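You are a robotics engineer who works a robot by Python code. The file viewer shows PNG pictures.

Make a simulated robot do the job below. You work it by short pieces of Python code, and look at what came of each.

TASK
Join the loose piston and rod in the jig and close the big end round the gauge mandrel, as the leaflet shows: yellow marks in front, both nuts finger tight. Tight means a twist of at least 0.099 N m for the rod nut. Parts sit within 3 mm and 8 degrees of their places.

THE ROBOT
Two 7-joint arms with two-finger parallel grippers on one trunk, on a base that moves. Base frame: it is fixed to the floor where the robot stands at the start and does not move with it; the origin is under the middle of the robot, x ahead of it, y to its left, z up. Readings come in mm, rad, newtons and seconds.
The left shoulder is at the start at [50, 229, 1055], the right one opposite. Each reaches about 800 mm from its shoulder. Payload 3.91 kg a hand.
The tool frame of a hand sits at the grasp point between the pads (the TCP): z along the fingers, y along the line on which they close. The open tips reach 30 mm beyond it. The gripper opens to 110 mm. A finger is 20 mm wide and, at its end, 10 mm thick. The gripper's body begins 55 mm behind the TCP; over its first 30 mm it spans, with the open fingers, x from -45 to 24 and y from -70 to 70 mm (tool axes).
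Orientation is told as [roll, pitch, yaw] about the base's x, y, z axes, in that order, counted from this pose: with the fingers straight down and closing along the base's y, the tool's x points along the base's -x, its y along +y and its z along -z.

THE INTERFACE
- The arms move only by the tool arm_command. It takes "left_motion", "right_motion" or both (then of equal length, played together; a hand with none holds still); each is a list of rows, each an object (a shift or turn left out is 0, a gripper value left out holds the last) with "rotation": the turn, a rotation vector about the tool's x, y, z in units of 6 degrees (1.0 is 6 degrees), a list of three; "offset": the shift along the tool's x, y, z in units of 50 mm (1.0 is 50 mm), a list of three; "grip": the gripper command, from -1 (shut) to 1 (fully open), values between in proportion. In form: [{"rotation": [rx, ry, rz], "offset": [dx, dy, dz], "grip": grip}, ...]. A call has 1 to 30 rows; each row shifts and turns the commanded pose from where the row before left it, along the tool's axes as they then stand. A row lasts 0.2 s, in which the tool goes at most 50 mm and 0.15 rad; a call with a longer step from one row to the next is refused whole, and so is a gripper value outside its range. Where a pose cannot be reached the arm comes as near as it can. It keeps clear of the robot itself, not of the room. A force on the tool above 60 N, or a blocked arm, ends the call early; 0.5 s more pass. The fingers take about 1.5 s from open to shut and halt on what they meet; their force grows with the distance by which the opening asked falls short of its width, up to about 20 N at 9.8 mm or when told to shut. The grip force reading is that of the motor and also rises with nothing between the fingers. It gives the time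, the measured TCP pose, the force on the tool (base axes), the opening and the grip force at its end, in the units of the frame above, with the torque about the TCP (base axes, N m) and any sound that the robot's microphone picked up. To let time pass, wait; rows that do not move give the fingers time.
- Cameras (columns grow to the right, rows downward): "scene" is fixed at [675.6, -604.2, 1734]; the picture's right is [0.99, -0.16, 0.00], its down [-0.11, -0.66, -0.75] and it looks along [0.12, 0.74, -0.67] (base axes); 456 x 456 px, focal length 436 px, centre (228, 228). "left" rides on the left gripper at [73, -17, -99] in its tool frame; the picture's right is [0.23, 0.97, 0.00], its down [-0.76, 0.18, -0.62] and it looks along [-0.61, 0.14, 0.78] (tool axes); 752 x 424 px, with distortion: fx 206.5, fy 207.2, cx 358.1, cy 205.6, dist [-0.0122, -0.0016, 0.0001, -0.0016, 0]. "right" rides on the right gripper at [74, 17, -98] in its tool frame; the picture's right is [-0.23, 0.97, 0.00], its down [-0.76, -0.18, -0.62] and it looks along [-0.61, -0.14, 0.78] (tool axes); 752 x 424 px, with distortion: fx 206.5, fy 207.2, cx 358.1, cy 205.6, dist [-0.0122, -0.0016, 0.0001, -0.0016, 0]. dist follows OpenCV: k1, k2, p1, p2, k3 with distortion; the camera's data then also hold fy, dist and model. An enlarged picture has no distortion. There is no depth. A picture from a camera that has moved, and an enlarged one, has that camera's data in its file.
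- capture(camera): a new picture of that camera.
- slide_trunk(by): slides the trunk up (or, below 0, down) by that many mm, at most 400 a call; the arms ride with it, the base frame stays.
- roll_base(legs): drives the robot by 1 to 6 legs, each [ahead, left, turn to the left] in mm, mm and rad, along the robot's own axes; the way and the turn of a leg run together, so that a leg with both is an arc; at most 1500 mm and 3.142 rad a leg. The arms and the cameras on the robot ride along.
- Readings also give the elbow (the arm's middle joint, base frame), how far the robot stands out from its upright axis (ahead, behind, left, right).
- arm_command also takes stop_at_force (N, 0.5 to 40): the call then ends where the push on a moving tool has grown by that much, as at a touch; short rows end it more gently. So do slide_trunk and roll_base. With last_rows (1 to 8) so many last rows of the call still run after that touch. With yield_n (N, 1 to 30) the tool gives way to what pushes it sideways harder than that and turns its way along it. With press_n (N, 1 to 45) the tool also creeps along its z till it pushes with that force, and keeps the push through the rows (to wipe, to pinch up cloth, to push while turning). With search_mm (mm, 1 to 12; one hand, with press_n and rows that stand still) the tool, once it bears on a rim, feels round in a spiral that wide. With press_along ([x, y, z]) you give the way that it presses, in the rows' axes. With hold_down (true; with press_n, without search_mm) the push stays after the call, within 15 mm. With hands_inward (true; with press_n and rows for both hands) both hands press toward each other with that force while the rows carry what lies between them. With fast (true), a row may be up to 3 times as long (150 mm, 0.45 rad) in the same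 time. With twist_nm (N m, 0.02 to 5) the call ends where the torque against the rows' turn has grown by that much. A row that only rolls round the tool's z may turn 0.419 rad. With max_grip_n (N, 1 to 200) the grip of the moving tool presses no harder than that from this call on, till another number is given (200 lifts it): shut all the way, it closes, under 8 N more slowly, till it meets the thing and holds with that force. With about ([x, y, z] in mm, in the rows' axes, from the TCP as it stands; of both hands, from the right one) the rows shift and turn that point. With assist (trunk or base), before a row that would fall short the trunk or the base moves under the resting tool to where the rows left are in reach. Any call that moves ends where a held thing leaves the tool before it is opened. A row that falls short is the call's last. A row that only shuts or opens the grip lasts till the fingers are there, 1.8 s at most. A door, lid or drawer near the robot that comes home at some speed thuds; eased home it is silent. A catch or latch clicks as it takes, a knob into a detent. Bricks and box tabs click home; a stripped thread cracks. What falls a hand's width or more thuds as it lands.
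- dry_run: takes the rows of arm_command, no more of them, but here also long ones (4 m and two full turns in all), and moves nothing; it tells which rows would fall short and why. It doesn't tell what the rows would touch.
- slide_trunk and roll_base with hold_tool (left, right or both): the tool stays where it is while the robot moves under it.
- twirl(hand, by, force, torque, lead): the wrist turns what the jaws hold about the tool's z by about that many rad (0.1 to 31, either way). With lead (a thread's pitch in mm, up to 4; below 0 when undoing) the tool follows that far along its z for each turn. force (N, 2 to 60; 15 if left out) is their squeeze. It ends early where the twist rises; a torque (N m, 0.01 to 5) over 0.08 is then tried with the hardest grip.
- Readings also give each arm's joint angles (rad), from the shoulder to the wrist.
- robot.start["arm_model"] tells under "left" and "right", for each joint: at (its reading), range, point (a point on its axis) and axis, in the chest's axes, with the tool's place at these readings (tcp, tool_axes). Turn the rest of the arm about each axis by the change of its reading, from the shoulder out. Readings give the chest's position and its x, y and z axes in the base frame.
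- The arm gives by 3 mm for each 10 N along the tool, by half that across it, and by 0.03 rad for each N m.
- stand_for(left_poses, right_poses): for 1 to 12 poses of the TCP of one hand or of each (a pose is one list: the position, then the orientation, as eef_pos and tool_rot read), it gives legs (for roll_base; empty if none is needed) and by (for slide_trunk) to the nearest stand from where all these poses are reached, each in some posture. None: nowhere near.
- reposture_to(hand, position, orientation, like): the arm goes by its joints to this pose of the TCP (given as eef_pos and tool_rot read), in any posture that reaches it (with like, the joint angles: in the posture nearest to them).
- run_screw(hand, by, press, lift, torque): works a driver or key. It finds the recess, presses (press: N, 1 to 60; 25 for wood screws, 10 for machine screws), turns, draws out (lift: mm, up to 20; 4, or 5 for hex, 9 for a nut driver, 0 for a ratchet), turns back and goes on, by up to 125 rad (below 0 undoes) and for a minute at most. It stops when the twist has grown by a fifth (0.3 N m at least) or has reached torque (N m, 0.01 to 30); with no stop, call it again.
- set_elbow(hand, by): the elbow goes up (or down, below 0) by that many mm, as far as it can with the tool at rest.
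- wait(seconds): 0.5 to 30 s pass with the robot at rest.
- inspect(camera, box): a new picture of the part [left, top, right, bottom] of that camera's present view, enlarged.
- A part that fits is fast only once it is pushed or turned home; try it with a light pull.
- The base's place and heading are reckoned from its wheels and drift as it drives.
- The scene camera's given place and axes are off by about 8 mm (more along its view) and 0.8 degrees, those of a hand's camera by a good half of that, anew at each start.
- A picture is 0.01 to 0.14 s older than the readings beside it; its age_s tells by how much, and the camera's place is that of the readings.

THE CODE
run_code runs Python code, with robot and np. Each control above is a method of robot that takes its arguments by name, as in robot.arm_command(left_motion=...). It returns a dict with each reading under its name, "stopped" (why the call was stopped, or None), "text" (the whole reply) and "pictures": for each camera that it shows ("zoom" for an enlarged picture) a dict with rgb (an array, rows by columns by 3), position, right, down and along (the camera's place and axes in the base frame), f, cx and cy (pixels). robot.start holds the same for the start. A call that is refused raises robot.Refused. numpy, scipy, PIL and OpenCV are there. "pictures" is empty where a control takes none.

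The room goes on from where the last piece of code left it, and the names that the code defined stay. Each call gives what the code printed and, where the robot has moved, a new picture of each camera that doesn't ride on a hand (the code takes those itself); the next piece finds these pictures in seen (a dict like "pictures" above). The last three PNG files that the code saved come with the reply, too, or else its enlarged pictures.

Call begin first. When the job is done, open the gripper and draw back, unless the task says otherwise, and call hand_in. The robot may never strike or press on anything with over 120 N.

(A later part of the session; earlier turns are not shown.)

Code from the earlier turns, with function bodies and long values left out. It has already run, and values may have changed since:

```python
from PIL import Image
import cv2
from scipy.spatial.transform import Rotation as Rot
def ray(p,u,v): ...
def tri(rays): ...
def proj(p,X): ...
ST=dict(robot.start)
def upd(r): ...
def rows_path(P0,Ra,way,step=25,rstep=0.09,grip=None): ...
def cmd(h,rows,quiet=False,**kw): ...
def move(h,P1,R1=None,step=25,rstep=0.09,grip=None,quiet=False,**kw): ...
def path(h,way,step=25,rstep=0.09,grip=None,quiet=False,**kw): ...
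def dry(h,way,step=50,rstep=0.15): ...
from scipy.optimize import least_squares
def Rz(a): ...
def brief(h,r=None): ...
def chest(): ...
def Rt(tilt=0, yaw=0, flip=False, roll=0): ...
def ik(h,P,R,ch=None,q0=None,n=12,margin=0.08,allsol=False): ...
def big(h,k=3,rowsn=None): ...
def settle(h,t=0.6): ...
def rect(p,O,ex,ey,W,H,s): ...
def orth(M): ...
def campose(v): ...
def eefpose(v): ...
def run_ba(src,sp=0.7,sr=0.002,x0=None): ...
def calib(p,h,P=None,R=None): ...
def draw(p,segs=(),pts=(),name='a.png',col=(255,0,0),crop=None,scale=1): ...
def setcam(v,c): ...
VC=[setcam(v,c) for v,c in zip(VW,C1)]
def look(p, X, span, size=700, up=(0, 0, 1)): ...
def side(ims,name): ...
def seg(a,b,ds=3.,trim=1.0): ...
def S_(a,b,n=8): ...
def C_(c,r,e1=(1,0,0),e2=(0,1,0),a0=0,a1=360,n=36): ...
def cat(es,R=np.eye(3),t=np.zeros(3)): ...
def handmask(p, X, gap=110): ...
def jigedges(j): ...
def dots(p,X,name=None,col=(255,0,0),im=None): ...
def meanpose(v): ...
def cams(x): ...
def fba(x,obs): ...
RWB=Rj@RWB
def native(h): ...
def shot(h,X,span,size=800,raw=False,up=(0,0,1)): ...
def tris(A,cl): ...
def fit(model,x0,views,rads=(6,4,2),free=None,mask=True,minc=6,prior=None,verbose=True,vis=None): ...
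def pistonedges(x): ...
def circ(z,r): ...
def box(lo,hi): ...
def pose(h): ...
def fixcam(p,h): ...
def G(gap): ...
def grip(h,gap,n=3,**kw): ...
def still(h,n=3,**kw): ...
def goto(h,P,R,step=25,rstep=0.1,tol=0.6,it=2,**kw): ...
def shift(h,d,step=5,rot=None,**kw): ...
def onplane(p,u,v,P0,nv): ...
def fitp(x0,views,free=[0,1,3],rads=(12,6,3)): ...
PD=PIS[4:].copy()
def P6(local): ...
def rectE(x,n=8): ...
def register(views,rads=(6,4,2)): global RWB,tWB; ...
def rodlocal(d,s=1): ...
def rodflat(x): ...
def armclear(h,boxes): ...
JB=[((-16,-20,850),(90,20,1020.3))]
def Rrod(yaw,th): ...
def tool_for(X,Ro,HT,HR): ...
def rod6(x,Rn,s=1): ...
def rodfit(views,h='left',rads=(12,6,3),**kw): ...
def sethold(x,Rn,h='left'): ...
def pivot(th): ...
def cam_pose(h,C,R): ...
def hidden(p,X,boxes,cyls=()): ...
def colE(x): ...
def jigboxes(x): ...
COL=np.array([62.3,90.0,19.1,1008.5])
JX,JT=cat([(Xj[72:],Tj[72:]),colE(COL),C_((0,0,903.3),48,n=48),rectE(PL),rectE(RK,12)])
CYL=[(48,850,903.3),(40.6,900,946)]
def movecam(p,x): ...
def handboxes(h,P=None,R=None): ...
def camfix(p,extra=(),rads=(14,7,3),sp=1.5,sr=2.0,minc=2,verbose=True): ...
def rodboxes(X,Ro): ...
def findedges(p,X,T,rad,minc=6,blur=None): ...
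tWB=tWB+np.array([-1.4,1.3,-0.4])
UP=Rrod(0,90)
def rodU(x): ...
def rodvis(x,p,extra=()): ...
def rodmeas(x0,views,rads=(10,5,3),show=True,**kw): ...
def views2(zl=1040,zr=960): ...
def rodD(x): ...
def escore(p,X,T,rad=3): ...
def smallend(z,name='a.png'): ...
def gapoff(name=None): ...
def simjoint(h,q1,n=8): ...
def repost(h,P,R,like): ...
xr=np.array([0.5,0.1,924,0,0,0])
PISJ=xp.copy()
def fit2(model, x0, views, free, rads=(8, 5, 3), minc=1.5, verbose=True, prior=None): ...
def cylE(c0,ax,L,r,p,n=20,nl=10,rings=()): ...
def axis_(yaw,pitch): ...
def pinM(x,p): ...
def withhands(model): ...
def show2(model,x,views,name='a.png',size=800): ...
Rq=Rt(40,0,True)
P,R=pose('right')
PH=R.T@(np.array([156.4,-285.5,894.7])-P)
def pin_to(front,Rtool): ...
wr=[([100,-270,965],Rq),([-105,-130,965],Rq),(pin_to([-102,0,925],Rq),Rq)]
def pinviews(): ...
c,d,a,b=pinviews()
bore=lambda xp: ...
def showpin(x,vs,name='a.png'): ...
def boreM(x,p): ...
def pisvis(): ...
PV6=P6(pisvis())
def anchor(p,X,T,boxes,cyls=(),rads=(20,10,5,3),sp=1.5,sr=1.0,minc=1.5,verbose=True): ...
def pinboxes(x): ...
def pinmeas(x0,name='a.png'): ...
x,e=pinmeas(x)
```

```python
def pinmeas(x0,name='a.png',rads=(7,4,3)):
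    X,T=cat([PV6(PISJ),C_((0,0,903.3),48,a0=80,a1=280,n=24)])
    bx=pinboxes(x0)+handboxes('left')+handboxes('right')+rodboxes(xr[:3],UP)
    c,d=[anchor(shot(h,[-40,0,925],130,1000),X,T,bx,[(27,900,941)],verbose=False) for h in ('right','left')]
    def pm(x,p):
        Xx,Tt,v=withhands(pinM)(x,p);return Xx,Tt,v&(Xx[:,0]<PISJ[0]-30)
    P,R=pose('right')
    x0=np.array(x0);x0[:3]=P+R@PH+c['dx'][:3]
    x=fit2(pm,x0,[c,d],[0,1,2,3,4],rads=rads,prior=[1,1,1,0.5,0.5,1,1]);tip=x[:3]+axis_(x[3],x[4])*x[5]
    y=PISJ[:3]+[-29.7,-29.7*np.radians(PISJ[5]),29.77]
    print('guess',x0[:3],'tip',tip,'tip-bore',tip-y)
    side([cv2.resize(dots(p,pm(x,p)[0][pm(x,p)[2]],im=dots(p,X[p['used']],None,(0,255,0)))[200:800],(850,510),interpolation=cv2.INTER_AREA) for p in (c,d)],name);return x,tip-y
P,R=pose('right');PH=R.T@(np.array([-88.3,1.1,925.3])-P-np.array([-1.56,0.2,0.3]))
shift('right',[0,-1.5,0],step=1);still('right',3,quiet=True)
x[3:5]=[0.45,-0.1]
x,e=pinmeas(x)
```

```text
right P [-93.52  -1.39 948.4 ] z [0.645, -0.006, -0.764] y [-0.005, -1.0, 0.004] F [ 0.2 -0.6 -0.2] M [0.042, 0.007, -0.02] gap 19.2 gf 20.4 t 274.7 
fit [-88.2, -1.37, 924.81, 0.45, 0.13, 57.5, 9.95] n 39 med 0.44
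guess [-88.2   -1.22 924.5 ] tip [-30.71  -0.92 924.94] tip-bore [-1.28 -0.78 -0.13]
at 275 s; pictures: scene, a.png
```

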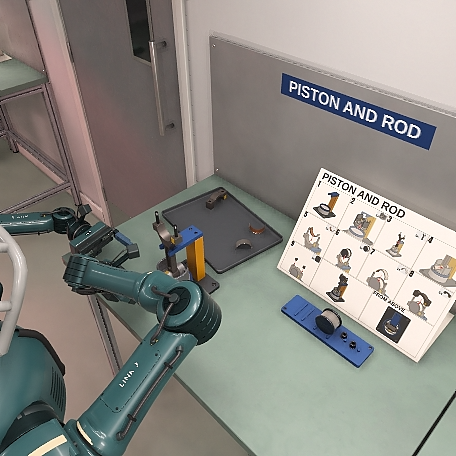

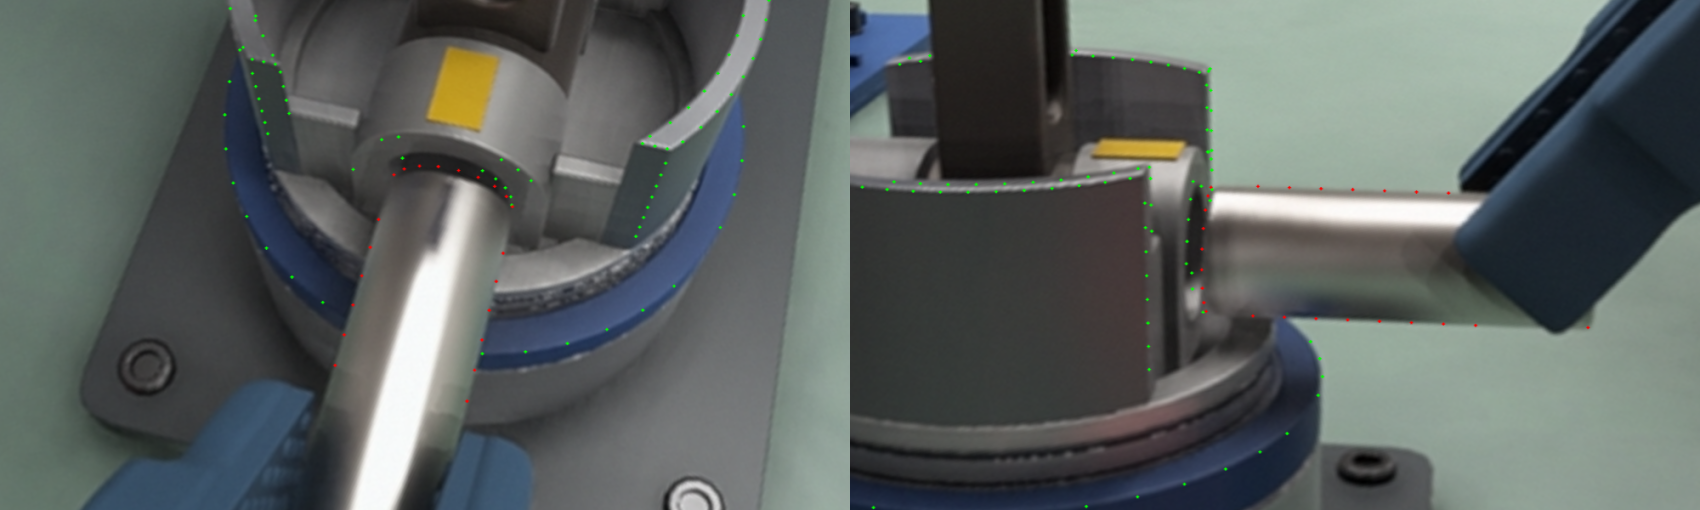

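```python
P0,R=pose('right')
cmd('right',rows_path(P0,R,[(P0+[1,0.5,0.1],R),(P0+[12,0.55,0.1],R)],step=0.6),stop_at_force=4);still('right',3);print(pose('right')[0]-P0)
x,e=pinmeas(x)
```

```text
right P [-82.    -0.02 948.6 ] z [0.646, -0.008, -0.763] y [-0.006, -1.0, 0.005] F [-0.4 -0.9 -0.2] M [-0.023, -0.033, 0.01] gap 19.2 gf 19.7 t 279.9 
right P [-81.97   0.03 948.55] z [0.646, -0.008, -0.763] y [-0.006, -1.0, 0.005] F [ 0.1 -1.2 -0.9] M [-0.022, 0.003, -0.03] gap 19.2 gf 19.7 t 280.6 
[11.4   1.42  0.05]
fit [-77.29, 0.29, 924.56, -0.19, -0.14, 57.5, 9.95] n 32 med 0.53
guess [-76.73   0.26 923.82] tip [-19.8    0.1  924.42] tip-bore [ 9.63  0.24 -0.65]
at 281 s; pictures: scene, a.png
```

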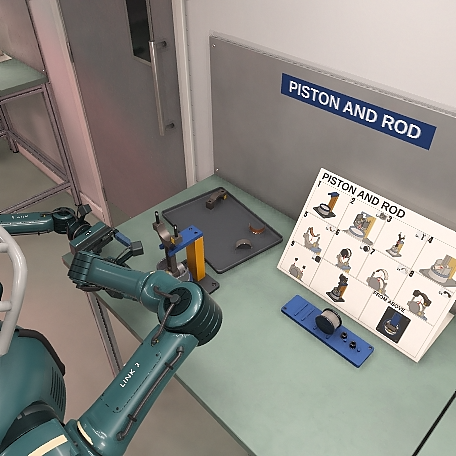

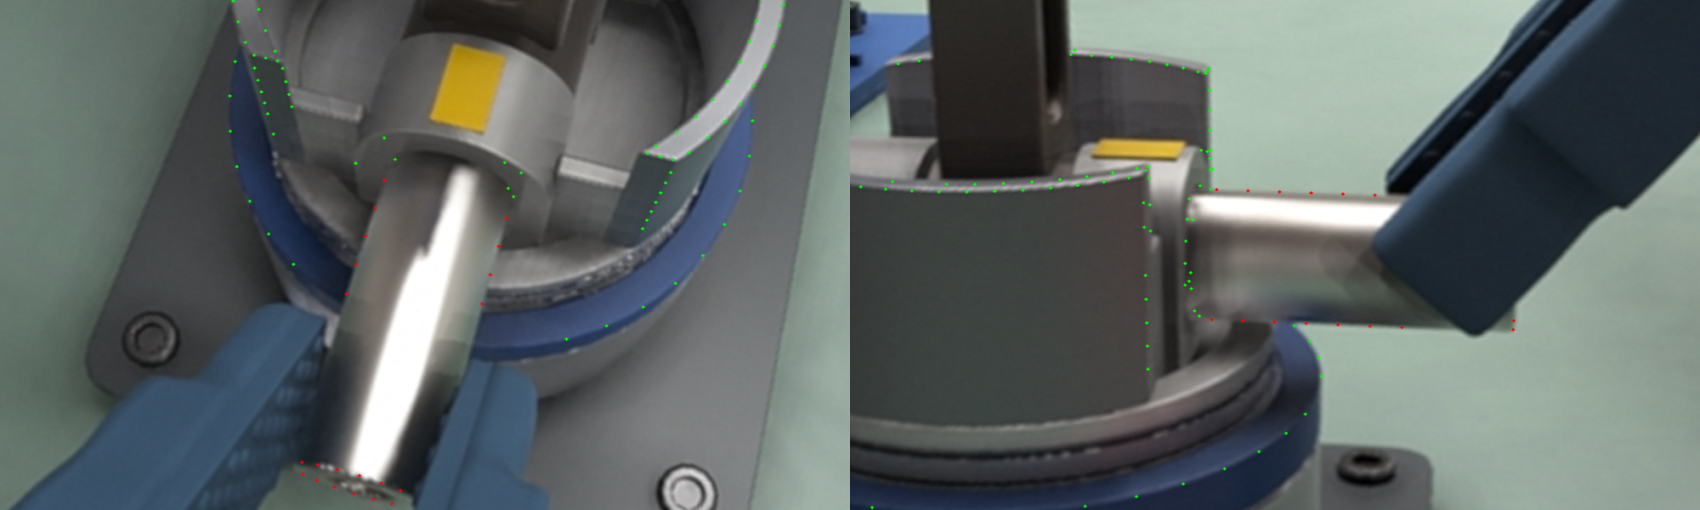

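```python
P0,R=pose('right')
cmd('right',rows_path(P0,R,[(P0+[22,0,0.3],R)],step=0.8),stop_at_force=7);still('right',3);print(pose('right')[0]-P0)
x,e=pinmeas(x)
```

```text
right P [-59.7   -0.5  948.27] z [0.645, -0.006, -0.764] y [-0.005, -1.0, 0.003] F [-0.5  0.9  0.1] M [0.017, 0.025, -0.01] gap 19.2 gf 19.9 t 286.4 
right P [-59.56  -0.69 948.7 ] z [0.646, -0.006, -0.763] y [-0.004, -1.0, 0.004] F [-0.6 -0.   0.3] M [-0.005, 0.028, 0.02] gap 19.2 gf 20.2 t 287.1 
[22.42 -0.72  0.15]
fit [-54.38, -3.07, 923.64, -0.47, -0.65, 57.5, 9.95] n 15 med 0.58
guess [-54.13  -0.43 924.29] tip [  3.11  -3.54 922.99] tip-bore [32.54 -3.4  -2.08]
at 287 s; pictures: scene, a.png
```

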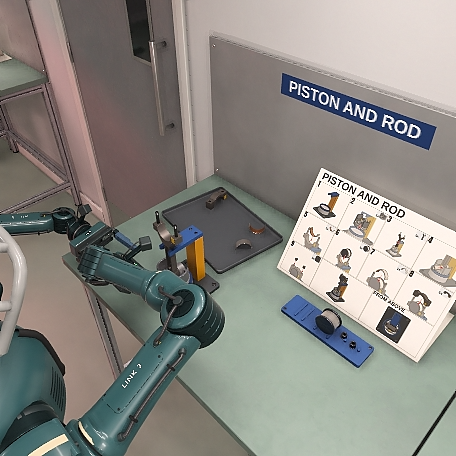

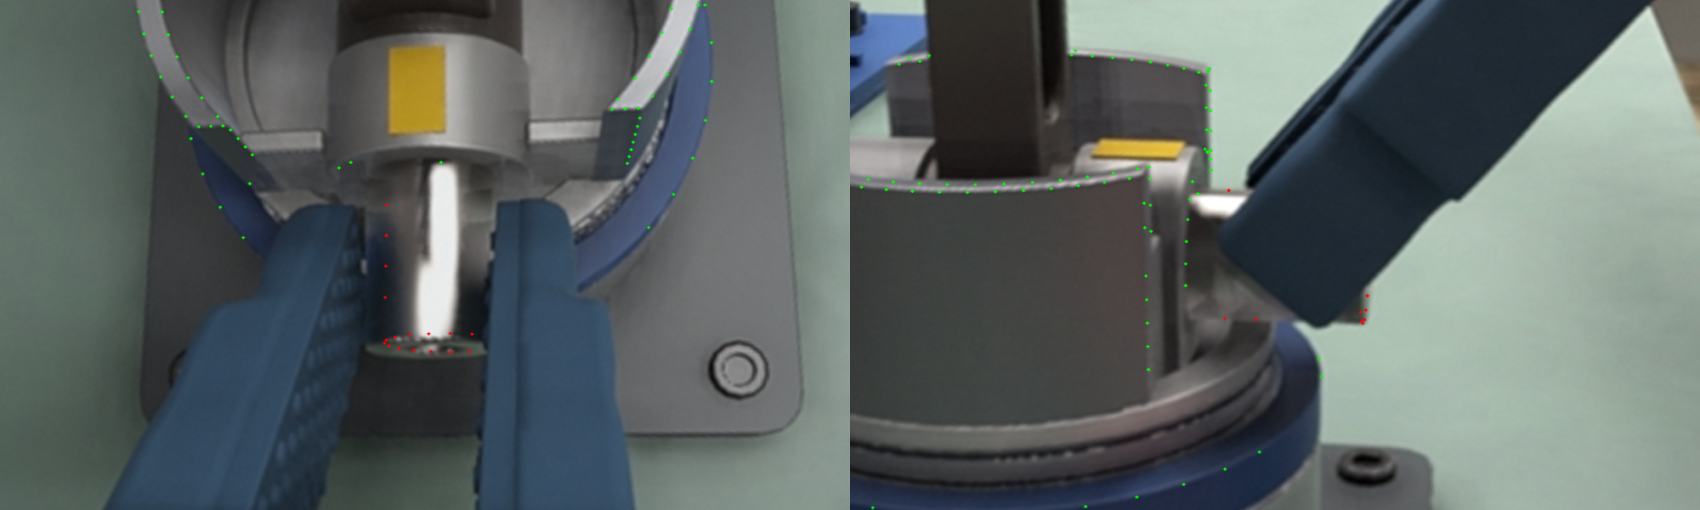

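```python
grip('right',30)
P,R=pose('right');move('right',P+[-32,0,0],None,step=6,quiet=True)
grip('right',None,max_grip_n=200)
goto('right',[-54.4-27-6,0,942.4],Rq,step=4,it=1)
X,T=cat([PV6(PISJ),C_((0,0,903.3),48,a0=80,a1=280,n=24)])
def pv():
    bx=pinboxes(np.r_[-55,0,925,0,0,57])+handboxes('left')+handboxes('right')+rodboxes(xr[:3],UP)
    return [anchor(shot(h,[-35,0,925],120,900),X,T,bx,[(27,900,941)]) for h in ('right','left')]
c,d=pv();side([c,d],'a.png')
```

```text
right P [-59.55  -0.68 948.71] z [0.646, -0.006, -0.763] y [-0.004, -1.0, 0.004] F [-0.3 -0.2  0.2] M [-0.016, 0.011, -0.04] gap 30.3 gf 0.1 t 288.3 
right P [-91.18  -1.2  947.03] z [0.647, -0.006, -0.763] y [-0.005, -1.0, 0.004] F [ 0.2  0.6 -0.1] M [0.025, -0.017, 0.01] gap 0.4 gf 14.3 t 291.2 
right P [-87.94  -0.28 941.67] z [0.642, 0.003, -0.766] y [0.004, -1.0, -0.001] F [ 0.4 -0.3  0.2] M [-0.028, -0.005, -0.03] gap 0.4 gf 14.3 t 293.5 
anchor right [-0.2, 0.46, -0.21, 0.41, -0.01, -0.11] n 105 med mm 0.09
anchor left [-0.82, 0.07, -0.04, 0.83, 0.24, -0.4] n 78 med mm 0.1
at 294 s; pictures: scene, a.png
```

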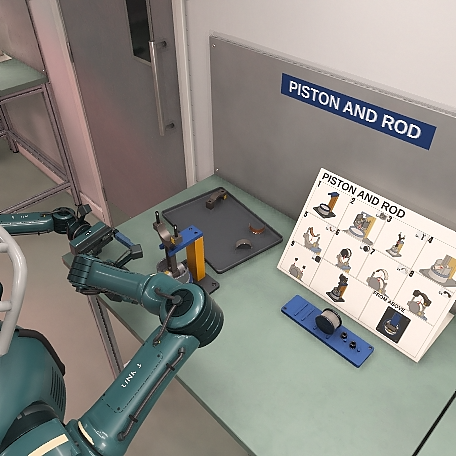

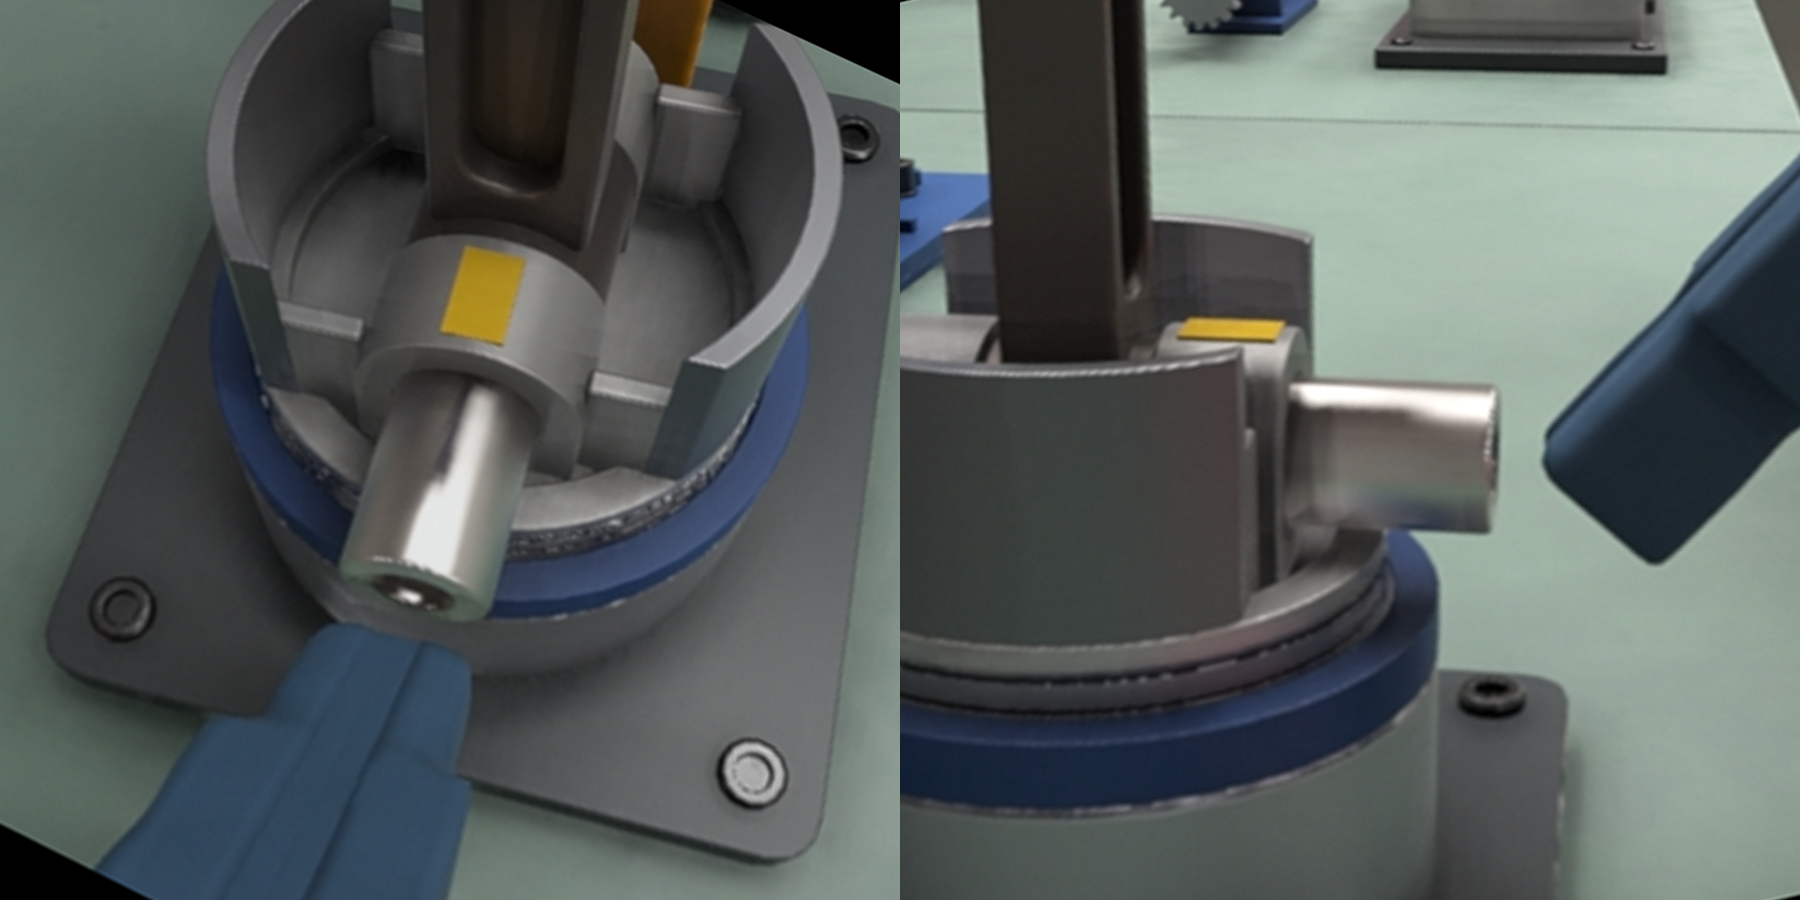

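```python
P0,R=pose('right')
cmd('right',rows_path(P0,R,[(P0+[36,0.2,0.6],R)],step=1.25),stop_at_force=8);still('right',3);print(pose('right')[0]-P0)
c,d=pv();side([c,d],'a.png')
```

```text
right P [-54.49  -0.09 942.35] z [0.636, 0.004, -0.771] y [0.006, -1.0, 0.0] F [-0.7 -0.1  0.3] M [-0.016, 0.011, 0.01] gap 0.4 gf 14.0 t 300.0 STOP:stopped in row 29 (right hand): the force on the tool changed by as much as was asked; the commanded pose now lies on the row's line, as far along as the tool got
   | stopped in row 29 (right hand): the force on the tool changed by as much as was asked; the commanded pose now lies on the row's line, as far along as the tool got
right P [-54.51   0.27 942.4 ] z [0.641, 0.001, -0.768] y [0.0, -1.0, -0.001] F [-3.5 -1.2 -0.9] M [-0.002, 0.05, -0.03] gap 0.4 gf 14.2 t 300.6 
[33.42  0.55  0.73]
anchor right [-1.04, 0.69, 0.11, 0.2, -0.14, 0.01] n 93 med mm 0.07
anchor left [-0.93, 0.17, -0.05, 0.43, 0.41, -0.02] n 79 med mm 0.13
at 301 s; pictures: scene, a.png
```

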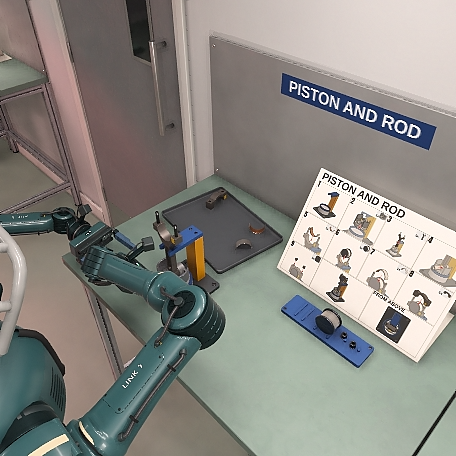

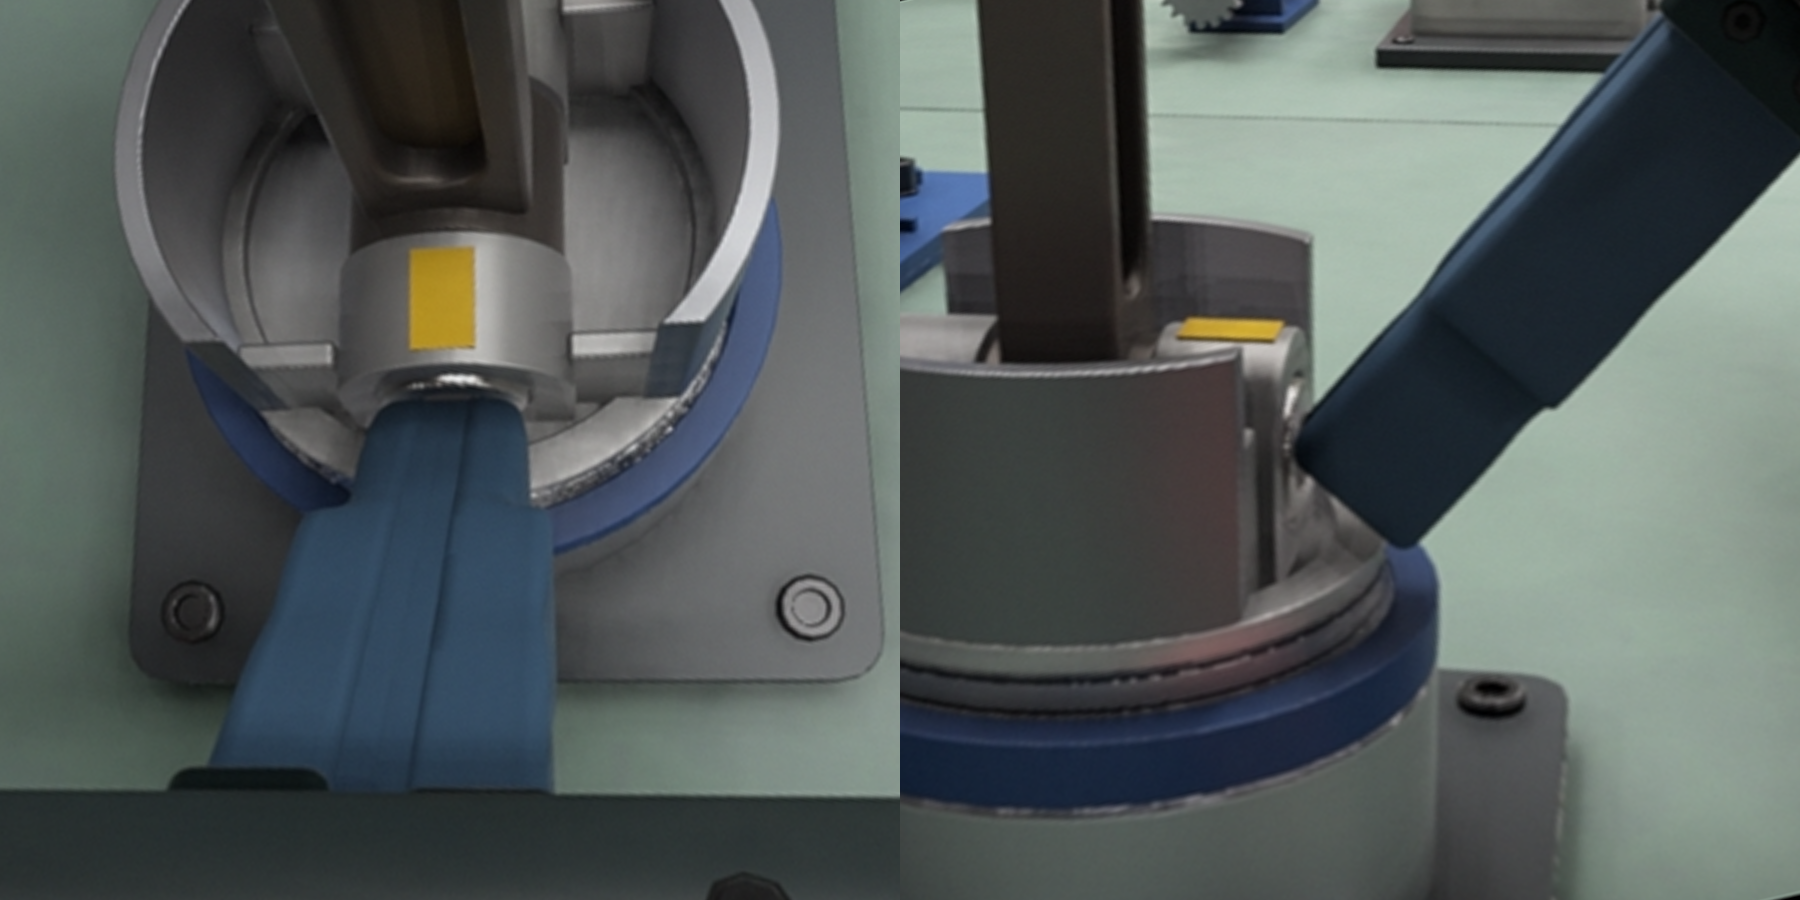

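```python
shift('right',[-45,0,5],step=6);settle('right',1)
c,d=[anchor(shot(h,[-25,0,925],100,900),X,T,handboxes('left')+handboxes('right')+rodboxes(xr[:3],UP),[(27,900,941)]) for h in ('right','left')]
def endM(x,p):
    X_,T_=cat([C_(x[:3],x[3],(0,1,0),(0,0,1),n=24)]);return X_,T_,np.ones(24,bool)
side([c,d],'a.png')
```

```text
right P [-99.35  -0.4  947.71] z [0.643, 0.001, -0.766] y [-0.001, -1.0, -0.001] F [-0.1  0.2 -0.7] M [0.044, -0.006, -0.02] gap 0.4 gf 14.2 t 302.6 
anchor right [-1.39, 0.47, -0.28, 0.07, 0.0, -0.15] n 103 med mm 0.07
anchor left [-0.91, 0.07, -0.27, 0.31, 0.09, -0.13] n 97 med mm 0.07
at 304 s; pictures: scene, a.png
```

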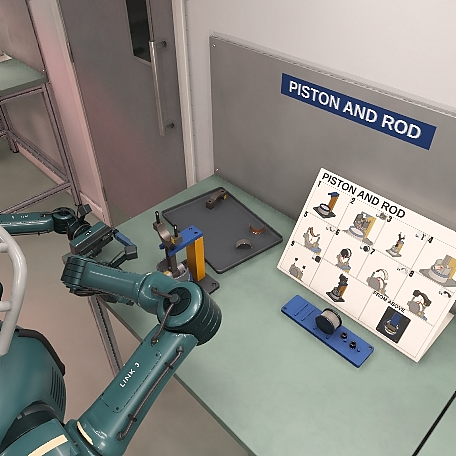

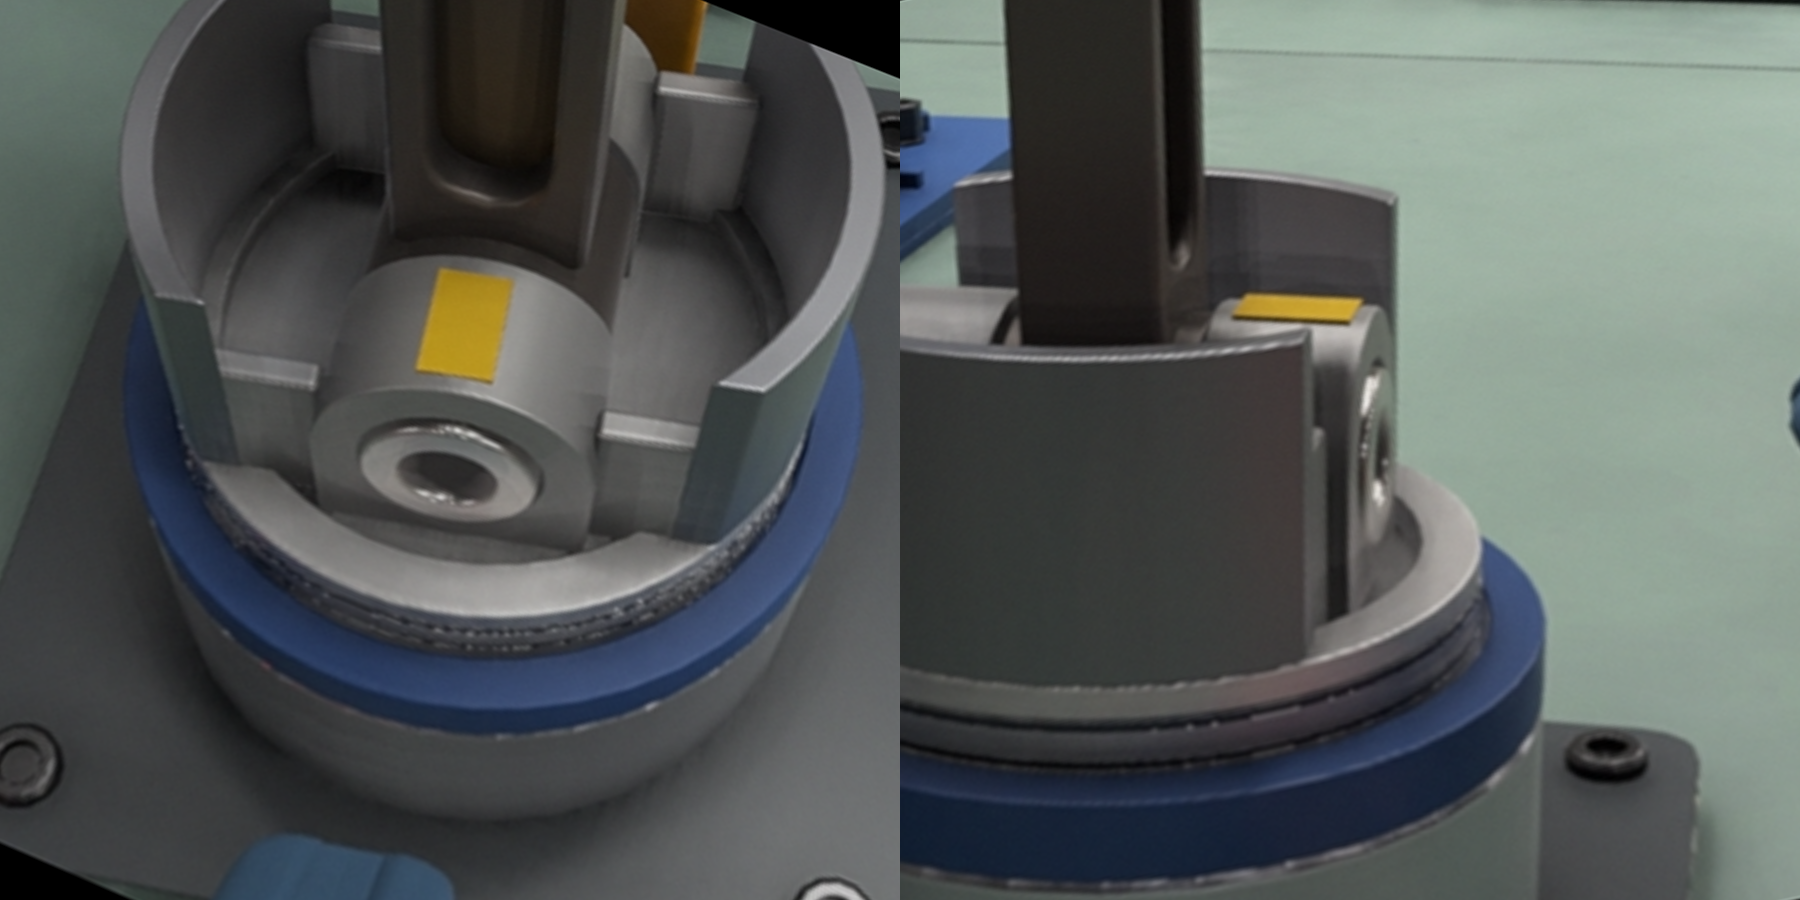

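```python
print(tri([ray(c,444,477),ray(d,483,458)]))
s=robot.inspect(camera='scene',box=[378,305,412,339])['pictures']['zoom']
Image.fromarray(s['rgb']).resize((900,900),Image.LANCZOS).rotate(31).save('a.png')
```

```text
(array([-29.66,   0.52, 924.13]), [0.09, 0.09])
at 304 s; pictures: a.png
```

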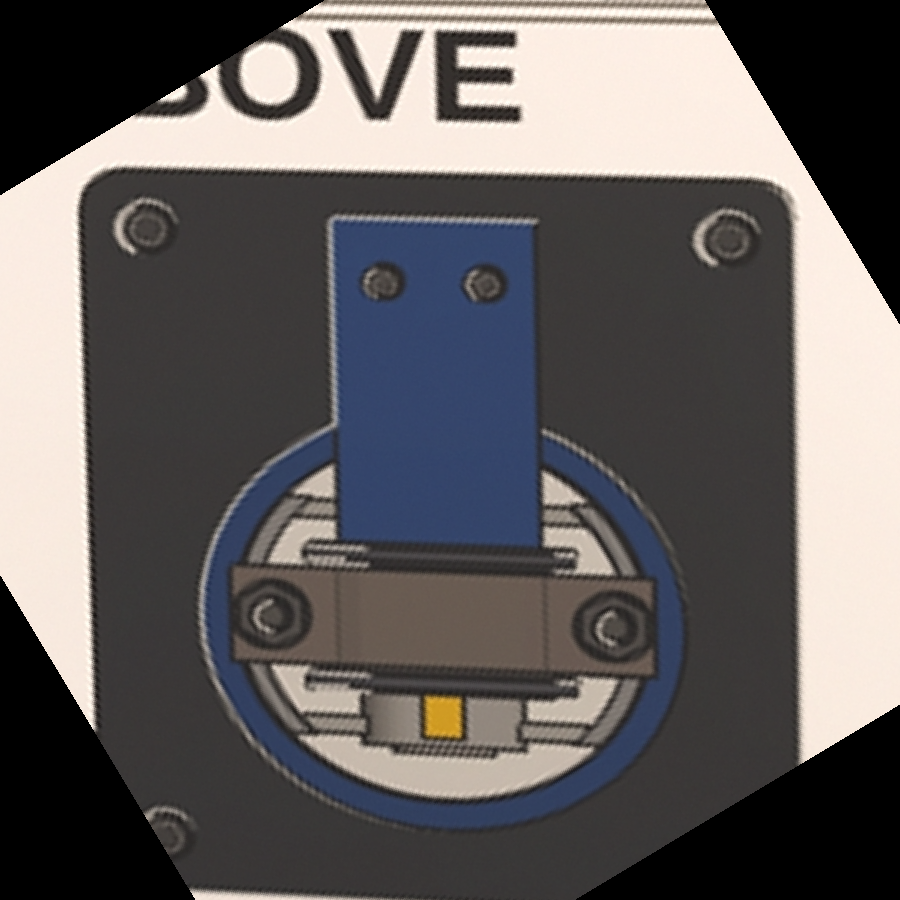

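```python
wr=[([-130,-60,1000],Rq),([-130,-240,1130],Rt(40,25,True))]
wl=[([-70,200,1060],Rt(75,-80,True)),([-90,220,1150],Rt(55,-40,True)),([-120,260,1170],Rt(40,-15,True))]
dry('right',wr);dry('left',wl)
path('right',wr,step=25,grip=G(70));path('left',wl,step=25);print(ST['left_joint angles'],ST['right_joint angles'])
cp,cR=chest();print(cp,np.degrees(np.arctan2(cR[1,0],cR[0,0])))
ch=(np.array([-340,-80,1070.]),Rz(np.radians(-17)))
for h,P_,R_ in [('left',[330,10,884],Rt(0,-52,True)),('left',[344,207,890],Rt(0,-82,True)),('left',[0,0,1080],Rt(0,-90,True)),('left',[0,0,1110],Rt(0,0,True)),('right',[186,-354,905],Rt(0,90,True)),('right',[0,0,1090],Rt(0,90,True)),('right',[186,-427,893],Rt(0,0,True))]:
    print(h,P_,ik(h,P_,R_,ch=ch,n=2))
```

```text
every row is in reach
every row is in reach
right P [-130.88 -238.5  1131.02] z [0.582, 0.275, -0.766] y [0.427, -0.904, -0.0] F [ 1.3 -1.  -0.3] M [0.03, -0.009, -0.02] gap 69.8 gf 0.1 t 306.7 
left P [-120.49  259.94 1169.95] z [0.622, -0.162, -0.766] y [-0.259, -0.966, -0.006] F [-0.3 -0.3 -0.7] M [-0.016, 0.011, 0.01] gap 103.8 gf 0.1 t 311.4 
[1.824, 1.347, -0.874, 1.993, -1.408, 1.765, 0.445] [2.147, 0.988, -1.321, 2.229, -1.4, 1.482, 0.902]
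[-504.37  -85.52 1060.1 ] -0.15387006697989095
left [330, 10, 884] (0, np.float64(1.6818978485224738), array([ 1.48,  0.53, -1.35,  0.9 , -1.74,  1.66, -0.25]))
left [344, 207, 890] (0, np.float64(2.158997108301876), array([ 1.49,  0.84, -1.33,  0.82, -1.74,  1.66, -1.16]))
left [0, 0, 1080] (0, np.float64(0.823242776897527), array([ 1.94,  0.85, -1.22,  2.15, -0.99,  1.93,  0.18]))
left [0, 0, 1110] (0, np.float64(1.5390551558153176), array([ 2.09,  0.84, -1.31,  2.07, -0.92,  1.93,  1.7 ]))
right [186, -354, 905] (0, np.float64(2.5027059266350267), array([ 1.64,  0.3 , -1.62,  1.06, -1.5 ,  1.58, -1.11]))
right [0, 0, 1090] (0, np.float64(2.02902762111169), array([ 2.07, -0.3 , -1.36,  1.23, -1.13,  1.77, -0.23]))
right [186, -427, 893] (0, np.float64(1.6353033350655668), array([ 1.63,  0.39, -1.64,  0.98, -1.5 ,  1.56,  0.29]))
at 311 s; pictures: scene
```

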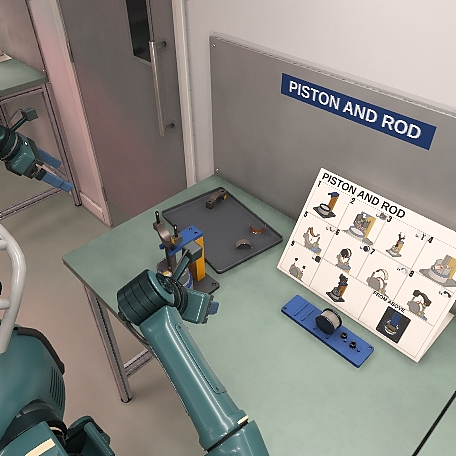

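```python
r=upd(robot.roll_base(legs=[[0,0,-0.297]],stop_at_force=10));brief('left',r)
cp,cR=chest();d=cR.T@(np.array([-340,-80,cp[2]])-cp);print(d)
r=upd(robot.roll_base(legs=[[float(d[0]),float(d[1]),0]],stop_at_force=10));brief('left',r);settle('left',1.5);brief('right');print(chest())
reg=[fixcam(big('left',2,2),'left'),fixcam(big('right',2,2),'right')]
Image.fromarray(np.vstack([dots(p,JX)[:600] for p in reg])).save('a.png')
```

```text
left P [ -36.91  133.25 1169.52] z [0.545, -0.338, -0.767] y [-0.533, -0.846, -0.006] F [-0.3 -0.2 -0.3] M [-0.047, -0.016, 0.0] gap 103.8 gf 0.1 t 314.2 
[155.57  53.78   0.  ]
left P [ 132.23  139.62 1168.56] z [0.545, -0.339, -0.767] y [-0.533, -0.846, -0.005] F [-0.   0.3 -0.1] M [-0.011, 0.02, 0.0] gap 103.8 gf 0.0 t 318.1 
right P [ -24.34 -336.09 1131.57] z [0.638, 0.089, -0.765] y [0.139, -0.99, -0.0] F [ 0.3 -0.6  0.2] M [-0.001, -0.036, -0.04] gap 69.8 gf 0.1 t 319.6 
(array([-335.74,  -79.05, 1059.9 ]), array([[ 0.96,  0.3 ,  0.  ],
       [-0.3 ,  0.96,  0.  ],
       [ 0.  ,  0.  ,  1.  ]]))
at 320 s; pictures: scene, a.png
```

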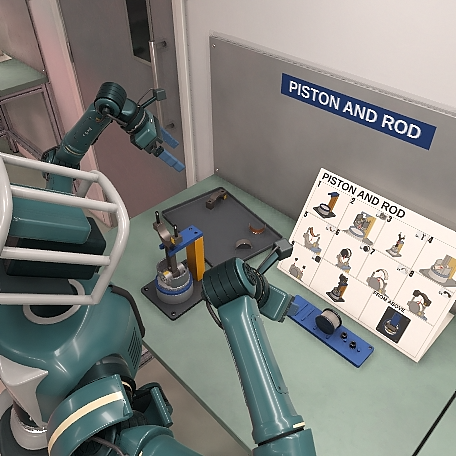

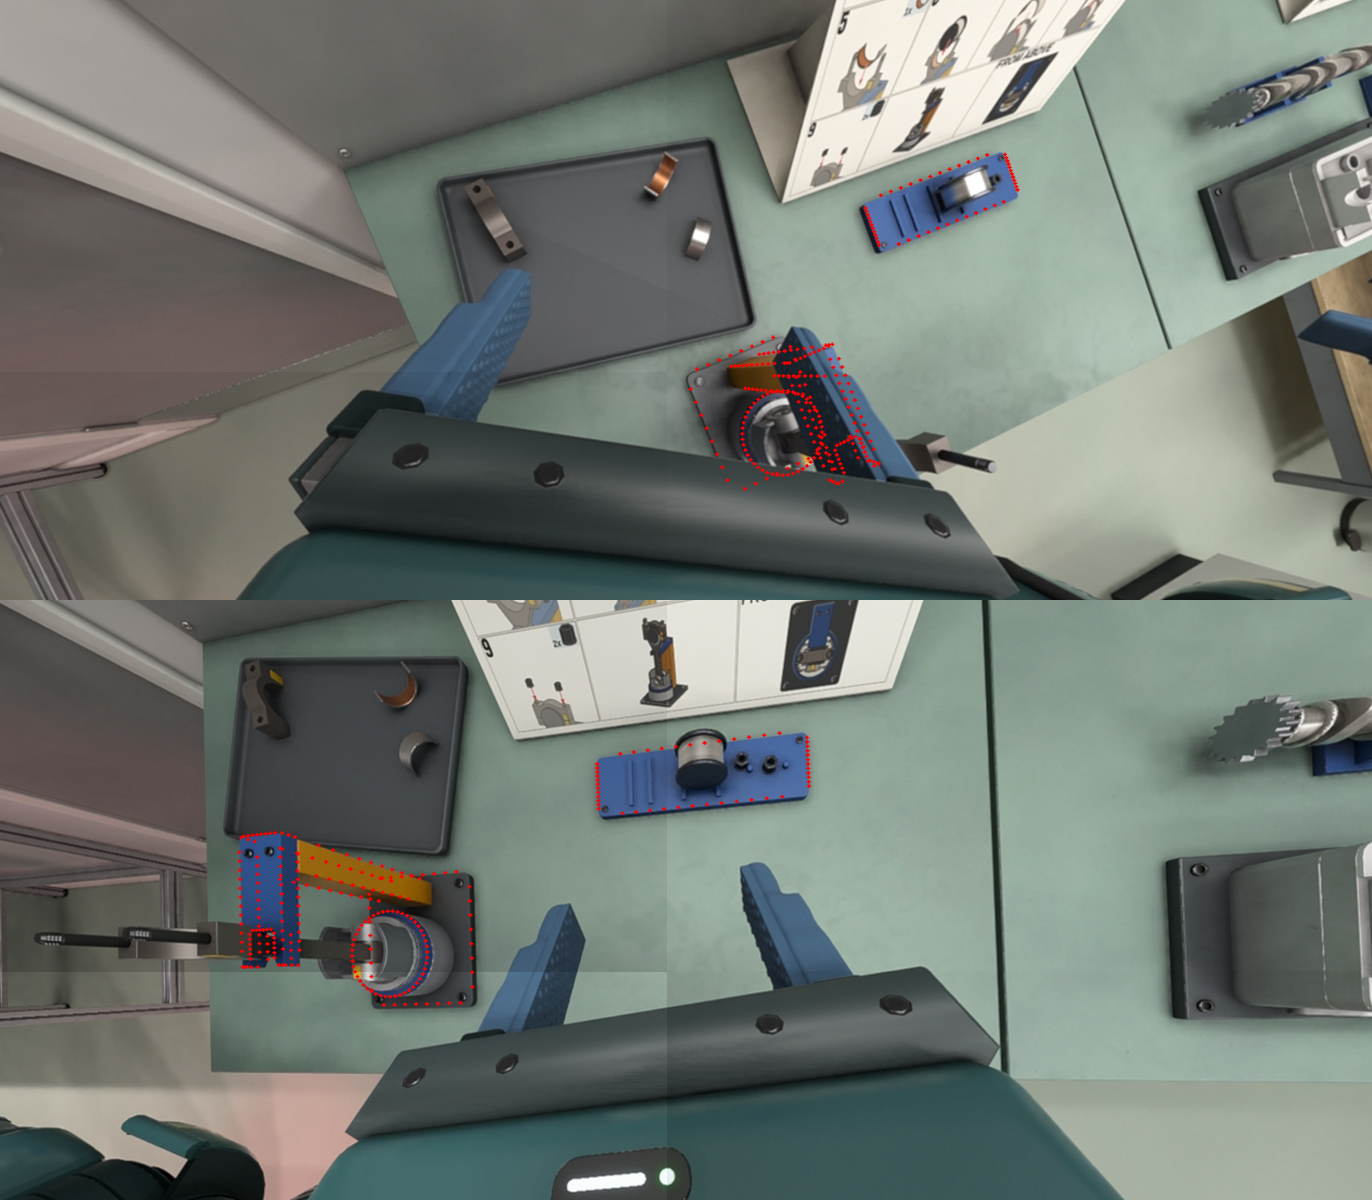

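```python
LAND=P6((JX,JT))
def register(views,rads=(5,3,2)):
    global RWB,tWB
    bx=jigboxes(COL)+rodboxes(xr[:3],UP)+handboxes('left')+handboxes('right')
    x=fit(LAND,np.zeros(6),views,free=[0,1,5],rads=rads,minc=3,mask=False,vis=lambda x,p:~hidden(p,JX,bx,CYL))
    Rr=Rz(-np.radians(x[5]));tr=-Rr@x[:3]
    RWB=Rr@RWB;tWB=Rr@tWB+tr
    return x
register(reg)
def shellM(x,p):
    # centre, yaw, pitch, roll about axis (0 = open upward), Ro, Ri, width
    c=x[:3];R=Rz(np.radians(x[3]))@Rot.from_euler('y',-x[4],degrees=True).as_matrix()@Rot.from_euler('x',x[5],degrees=True).as_matrix()
    Ro,Ri,w=x[6:9];o=R.T@(p['position']-c);es=[]
    for s in (1,-1):
        for r in (Ro,Ri): es.append(C_((s*w/2,0,0),r,(0,1,0),(0,0,1),184,356,16))
        for r in (Ro,Ri): es.append(S_((-w/2,s*r,0),(w/2,s*r,0),5))
    X,T=cat(es);d=o-X;vis=np.ones(len(X),bool)
    for t in np.linspace(0.4,55,90):
        Q=X+d/np.linalg.norm(d,axis=1,keepdims=True)*t;rr=np.hypot(Q[:,1],Q[:,2])
        vis&=~((abs(Q[:,0])<w/2-0.1)&(rr<Ro-0.1)&(rr>Ri+0.1)&(Q[:,2]<-0.1))
    return X@R.T+c,T@R.T,vis
def shellM_fast(x,p): return shellM(x,p)
Ru=Rt(0,-52,True)
wl=[([250,60,1060],Rt(15,-45,True)),([330,10.5,950],Ru)]
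dry('left',wl+[([330,10.5,884],Ru)])
path('left',wl,step=25,grip=G(34));settle('left',1);armclear('left',JB+[((-11,-43,1020),(11,43,1107))])
a=shot('left',[330,10.5,866],90,800);b=shot('right',[330,10.5,866],90,800)
SV=[look(VC[i],[330,10.5,866],90,500) for i in (17,4,14)]
SU0=fit2(shellM,[330.1,10.5,878.3,38,0,0,25.2,23.2,17.5],SV,[0,1,2,3,5,6,7,8],rads=(6,4,2))
SU=fit2(withhands(shellM),SU0,[a],[0,1,3,5,7,8],rads=(14,7,4));show2(shellM,SU,[a,b])
```

```text
fit [-0.9, 0.11, 0.0, 0.0, 0.0, -0.18] n 273 med 0.44
every row is in reach
left P [329.97  10.44 950.46] z [0.0, -0.004, -1.0] y [-0.789, -0.614, 0.003] F [ 0.4 -0.1  0. ] M [-0.003, -0.022, -0.02] gap 33.6 gf 0.0 t 322.9 
left clear(upper,fore,wrist) [59, 97, 196] elbow [  86.3   174.84 1073.17] wrist [ 329.3    11.52 1141.26] q [1.599, 0.522, -1.297, 0.901, -1.73, 1.805, -0.25]
fit [330.47, 10.91, 878.17, 37.77, 0.0, 0.36, 25.17, 23.02, 17.26] n 167 med 0.55
fit [329.9, 11.45, 878.17, 37.23, 0.0, -2.87, 25.17, 24.16, 18.3] n 57 med 0.49
at 324 s; pictures: scene, a.png
```

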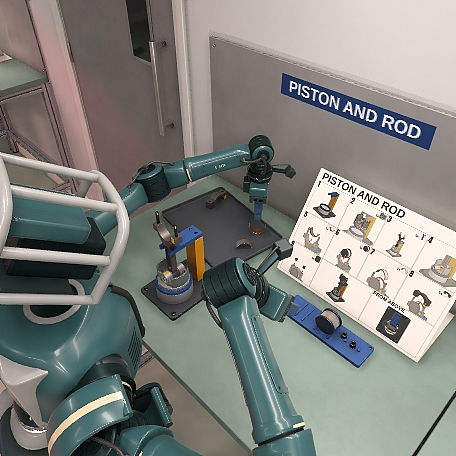

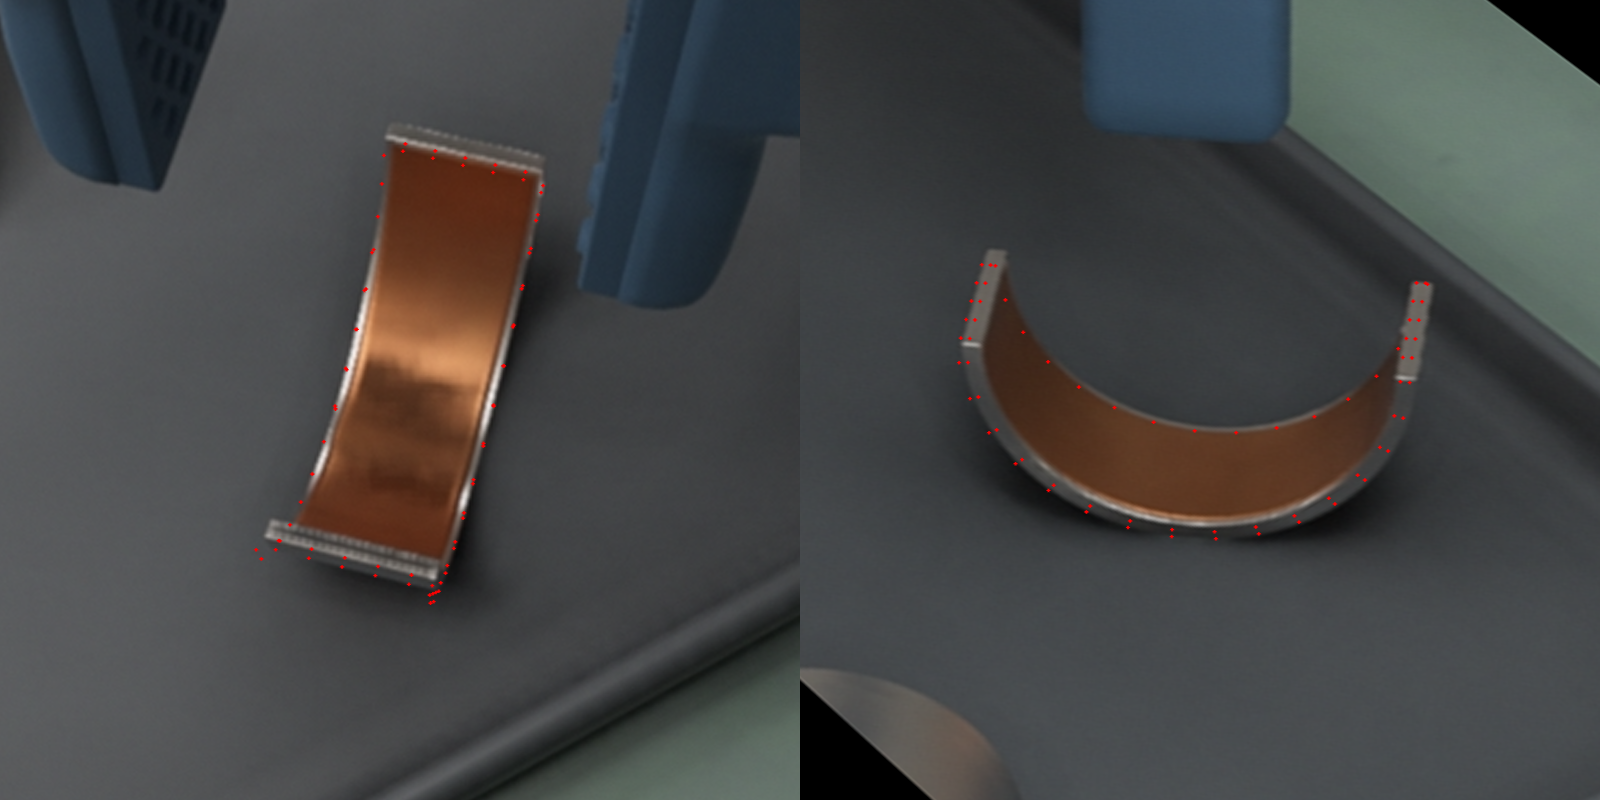

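```python
SD_=[25.2,23.1,17.6]
SU=fit2(withhands(shellM),np.r_[SU0[:3],37.5,0,0,SD_],[a,b],[0,1,2,3,8],rads=(14,7,4));show2(shellM,SU,[a,b],size=600)
SUa=fit2(withhands(shellM),np.r_[SU[:8],SU[8]],[a],[0,1,3],rads=(10,6,4))
JB2=JB+[((-11,-43,1020),(11,43,1107))]
Ru=Rt(0,SU[3]-90,True)
goto('left',[SUa[0],SUa[1],892],Ru,step=12,it=1);armclear('left',JB2)
a=shot('left',[330,10.5,866],90,800);b=shot('right',[330,10.5,866],90,800)
SUb=fit2(withhands(shellM),SU,[a,b],[0,1,2,3],rads=(14,7,4));show2(withhands(shellM),SUb,[a,b],'b.png',700)
```

```text
fit [330.35, 11.09, 877.88, 37.5, 0.0, 0.0, 25.2, 23.1, 18.08] n 118 med 0.75
fit [330.36, 11.04, 877.88, 37.22, 0.0, 0.0, 25.2, 23.1, 18.08] n 52 med 0.63
left P [330.19  10.55 892.09] z [0.0, 0.007, -1.0] y [-0.792, -0.61, -0.004] F [ 0.6 -0.9  0. ] M [0.003, -0.014, -0.01] gap 33.6 gf 0.0 t 326.8 
left clear(upper,fore,wrist) [62, 85, 196] elbow [  85.53  179.02 1045.57] wrist [ 331.11    9.59 1082.21] q [1.501, 0.536, -1.321, 0.929, -1.754, 1.709, -0.246]
fit [329.86, 10.45, 878.31, 37.49, 0.0, 0.0, 25.2, 23.1, 18.08] n 102 med 0.98
at 327 s; pictures: scene, a.png, b.png
```

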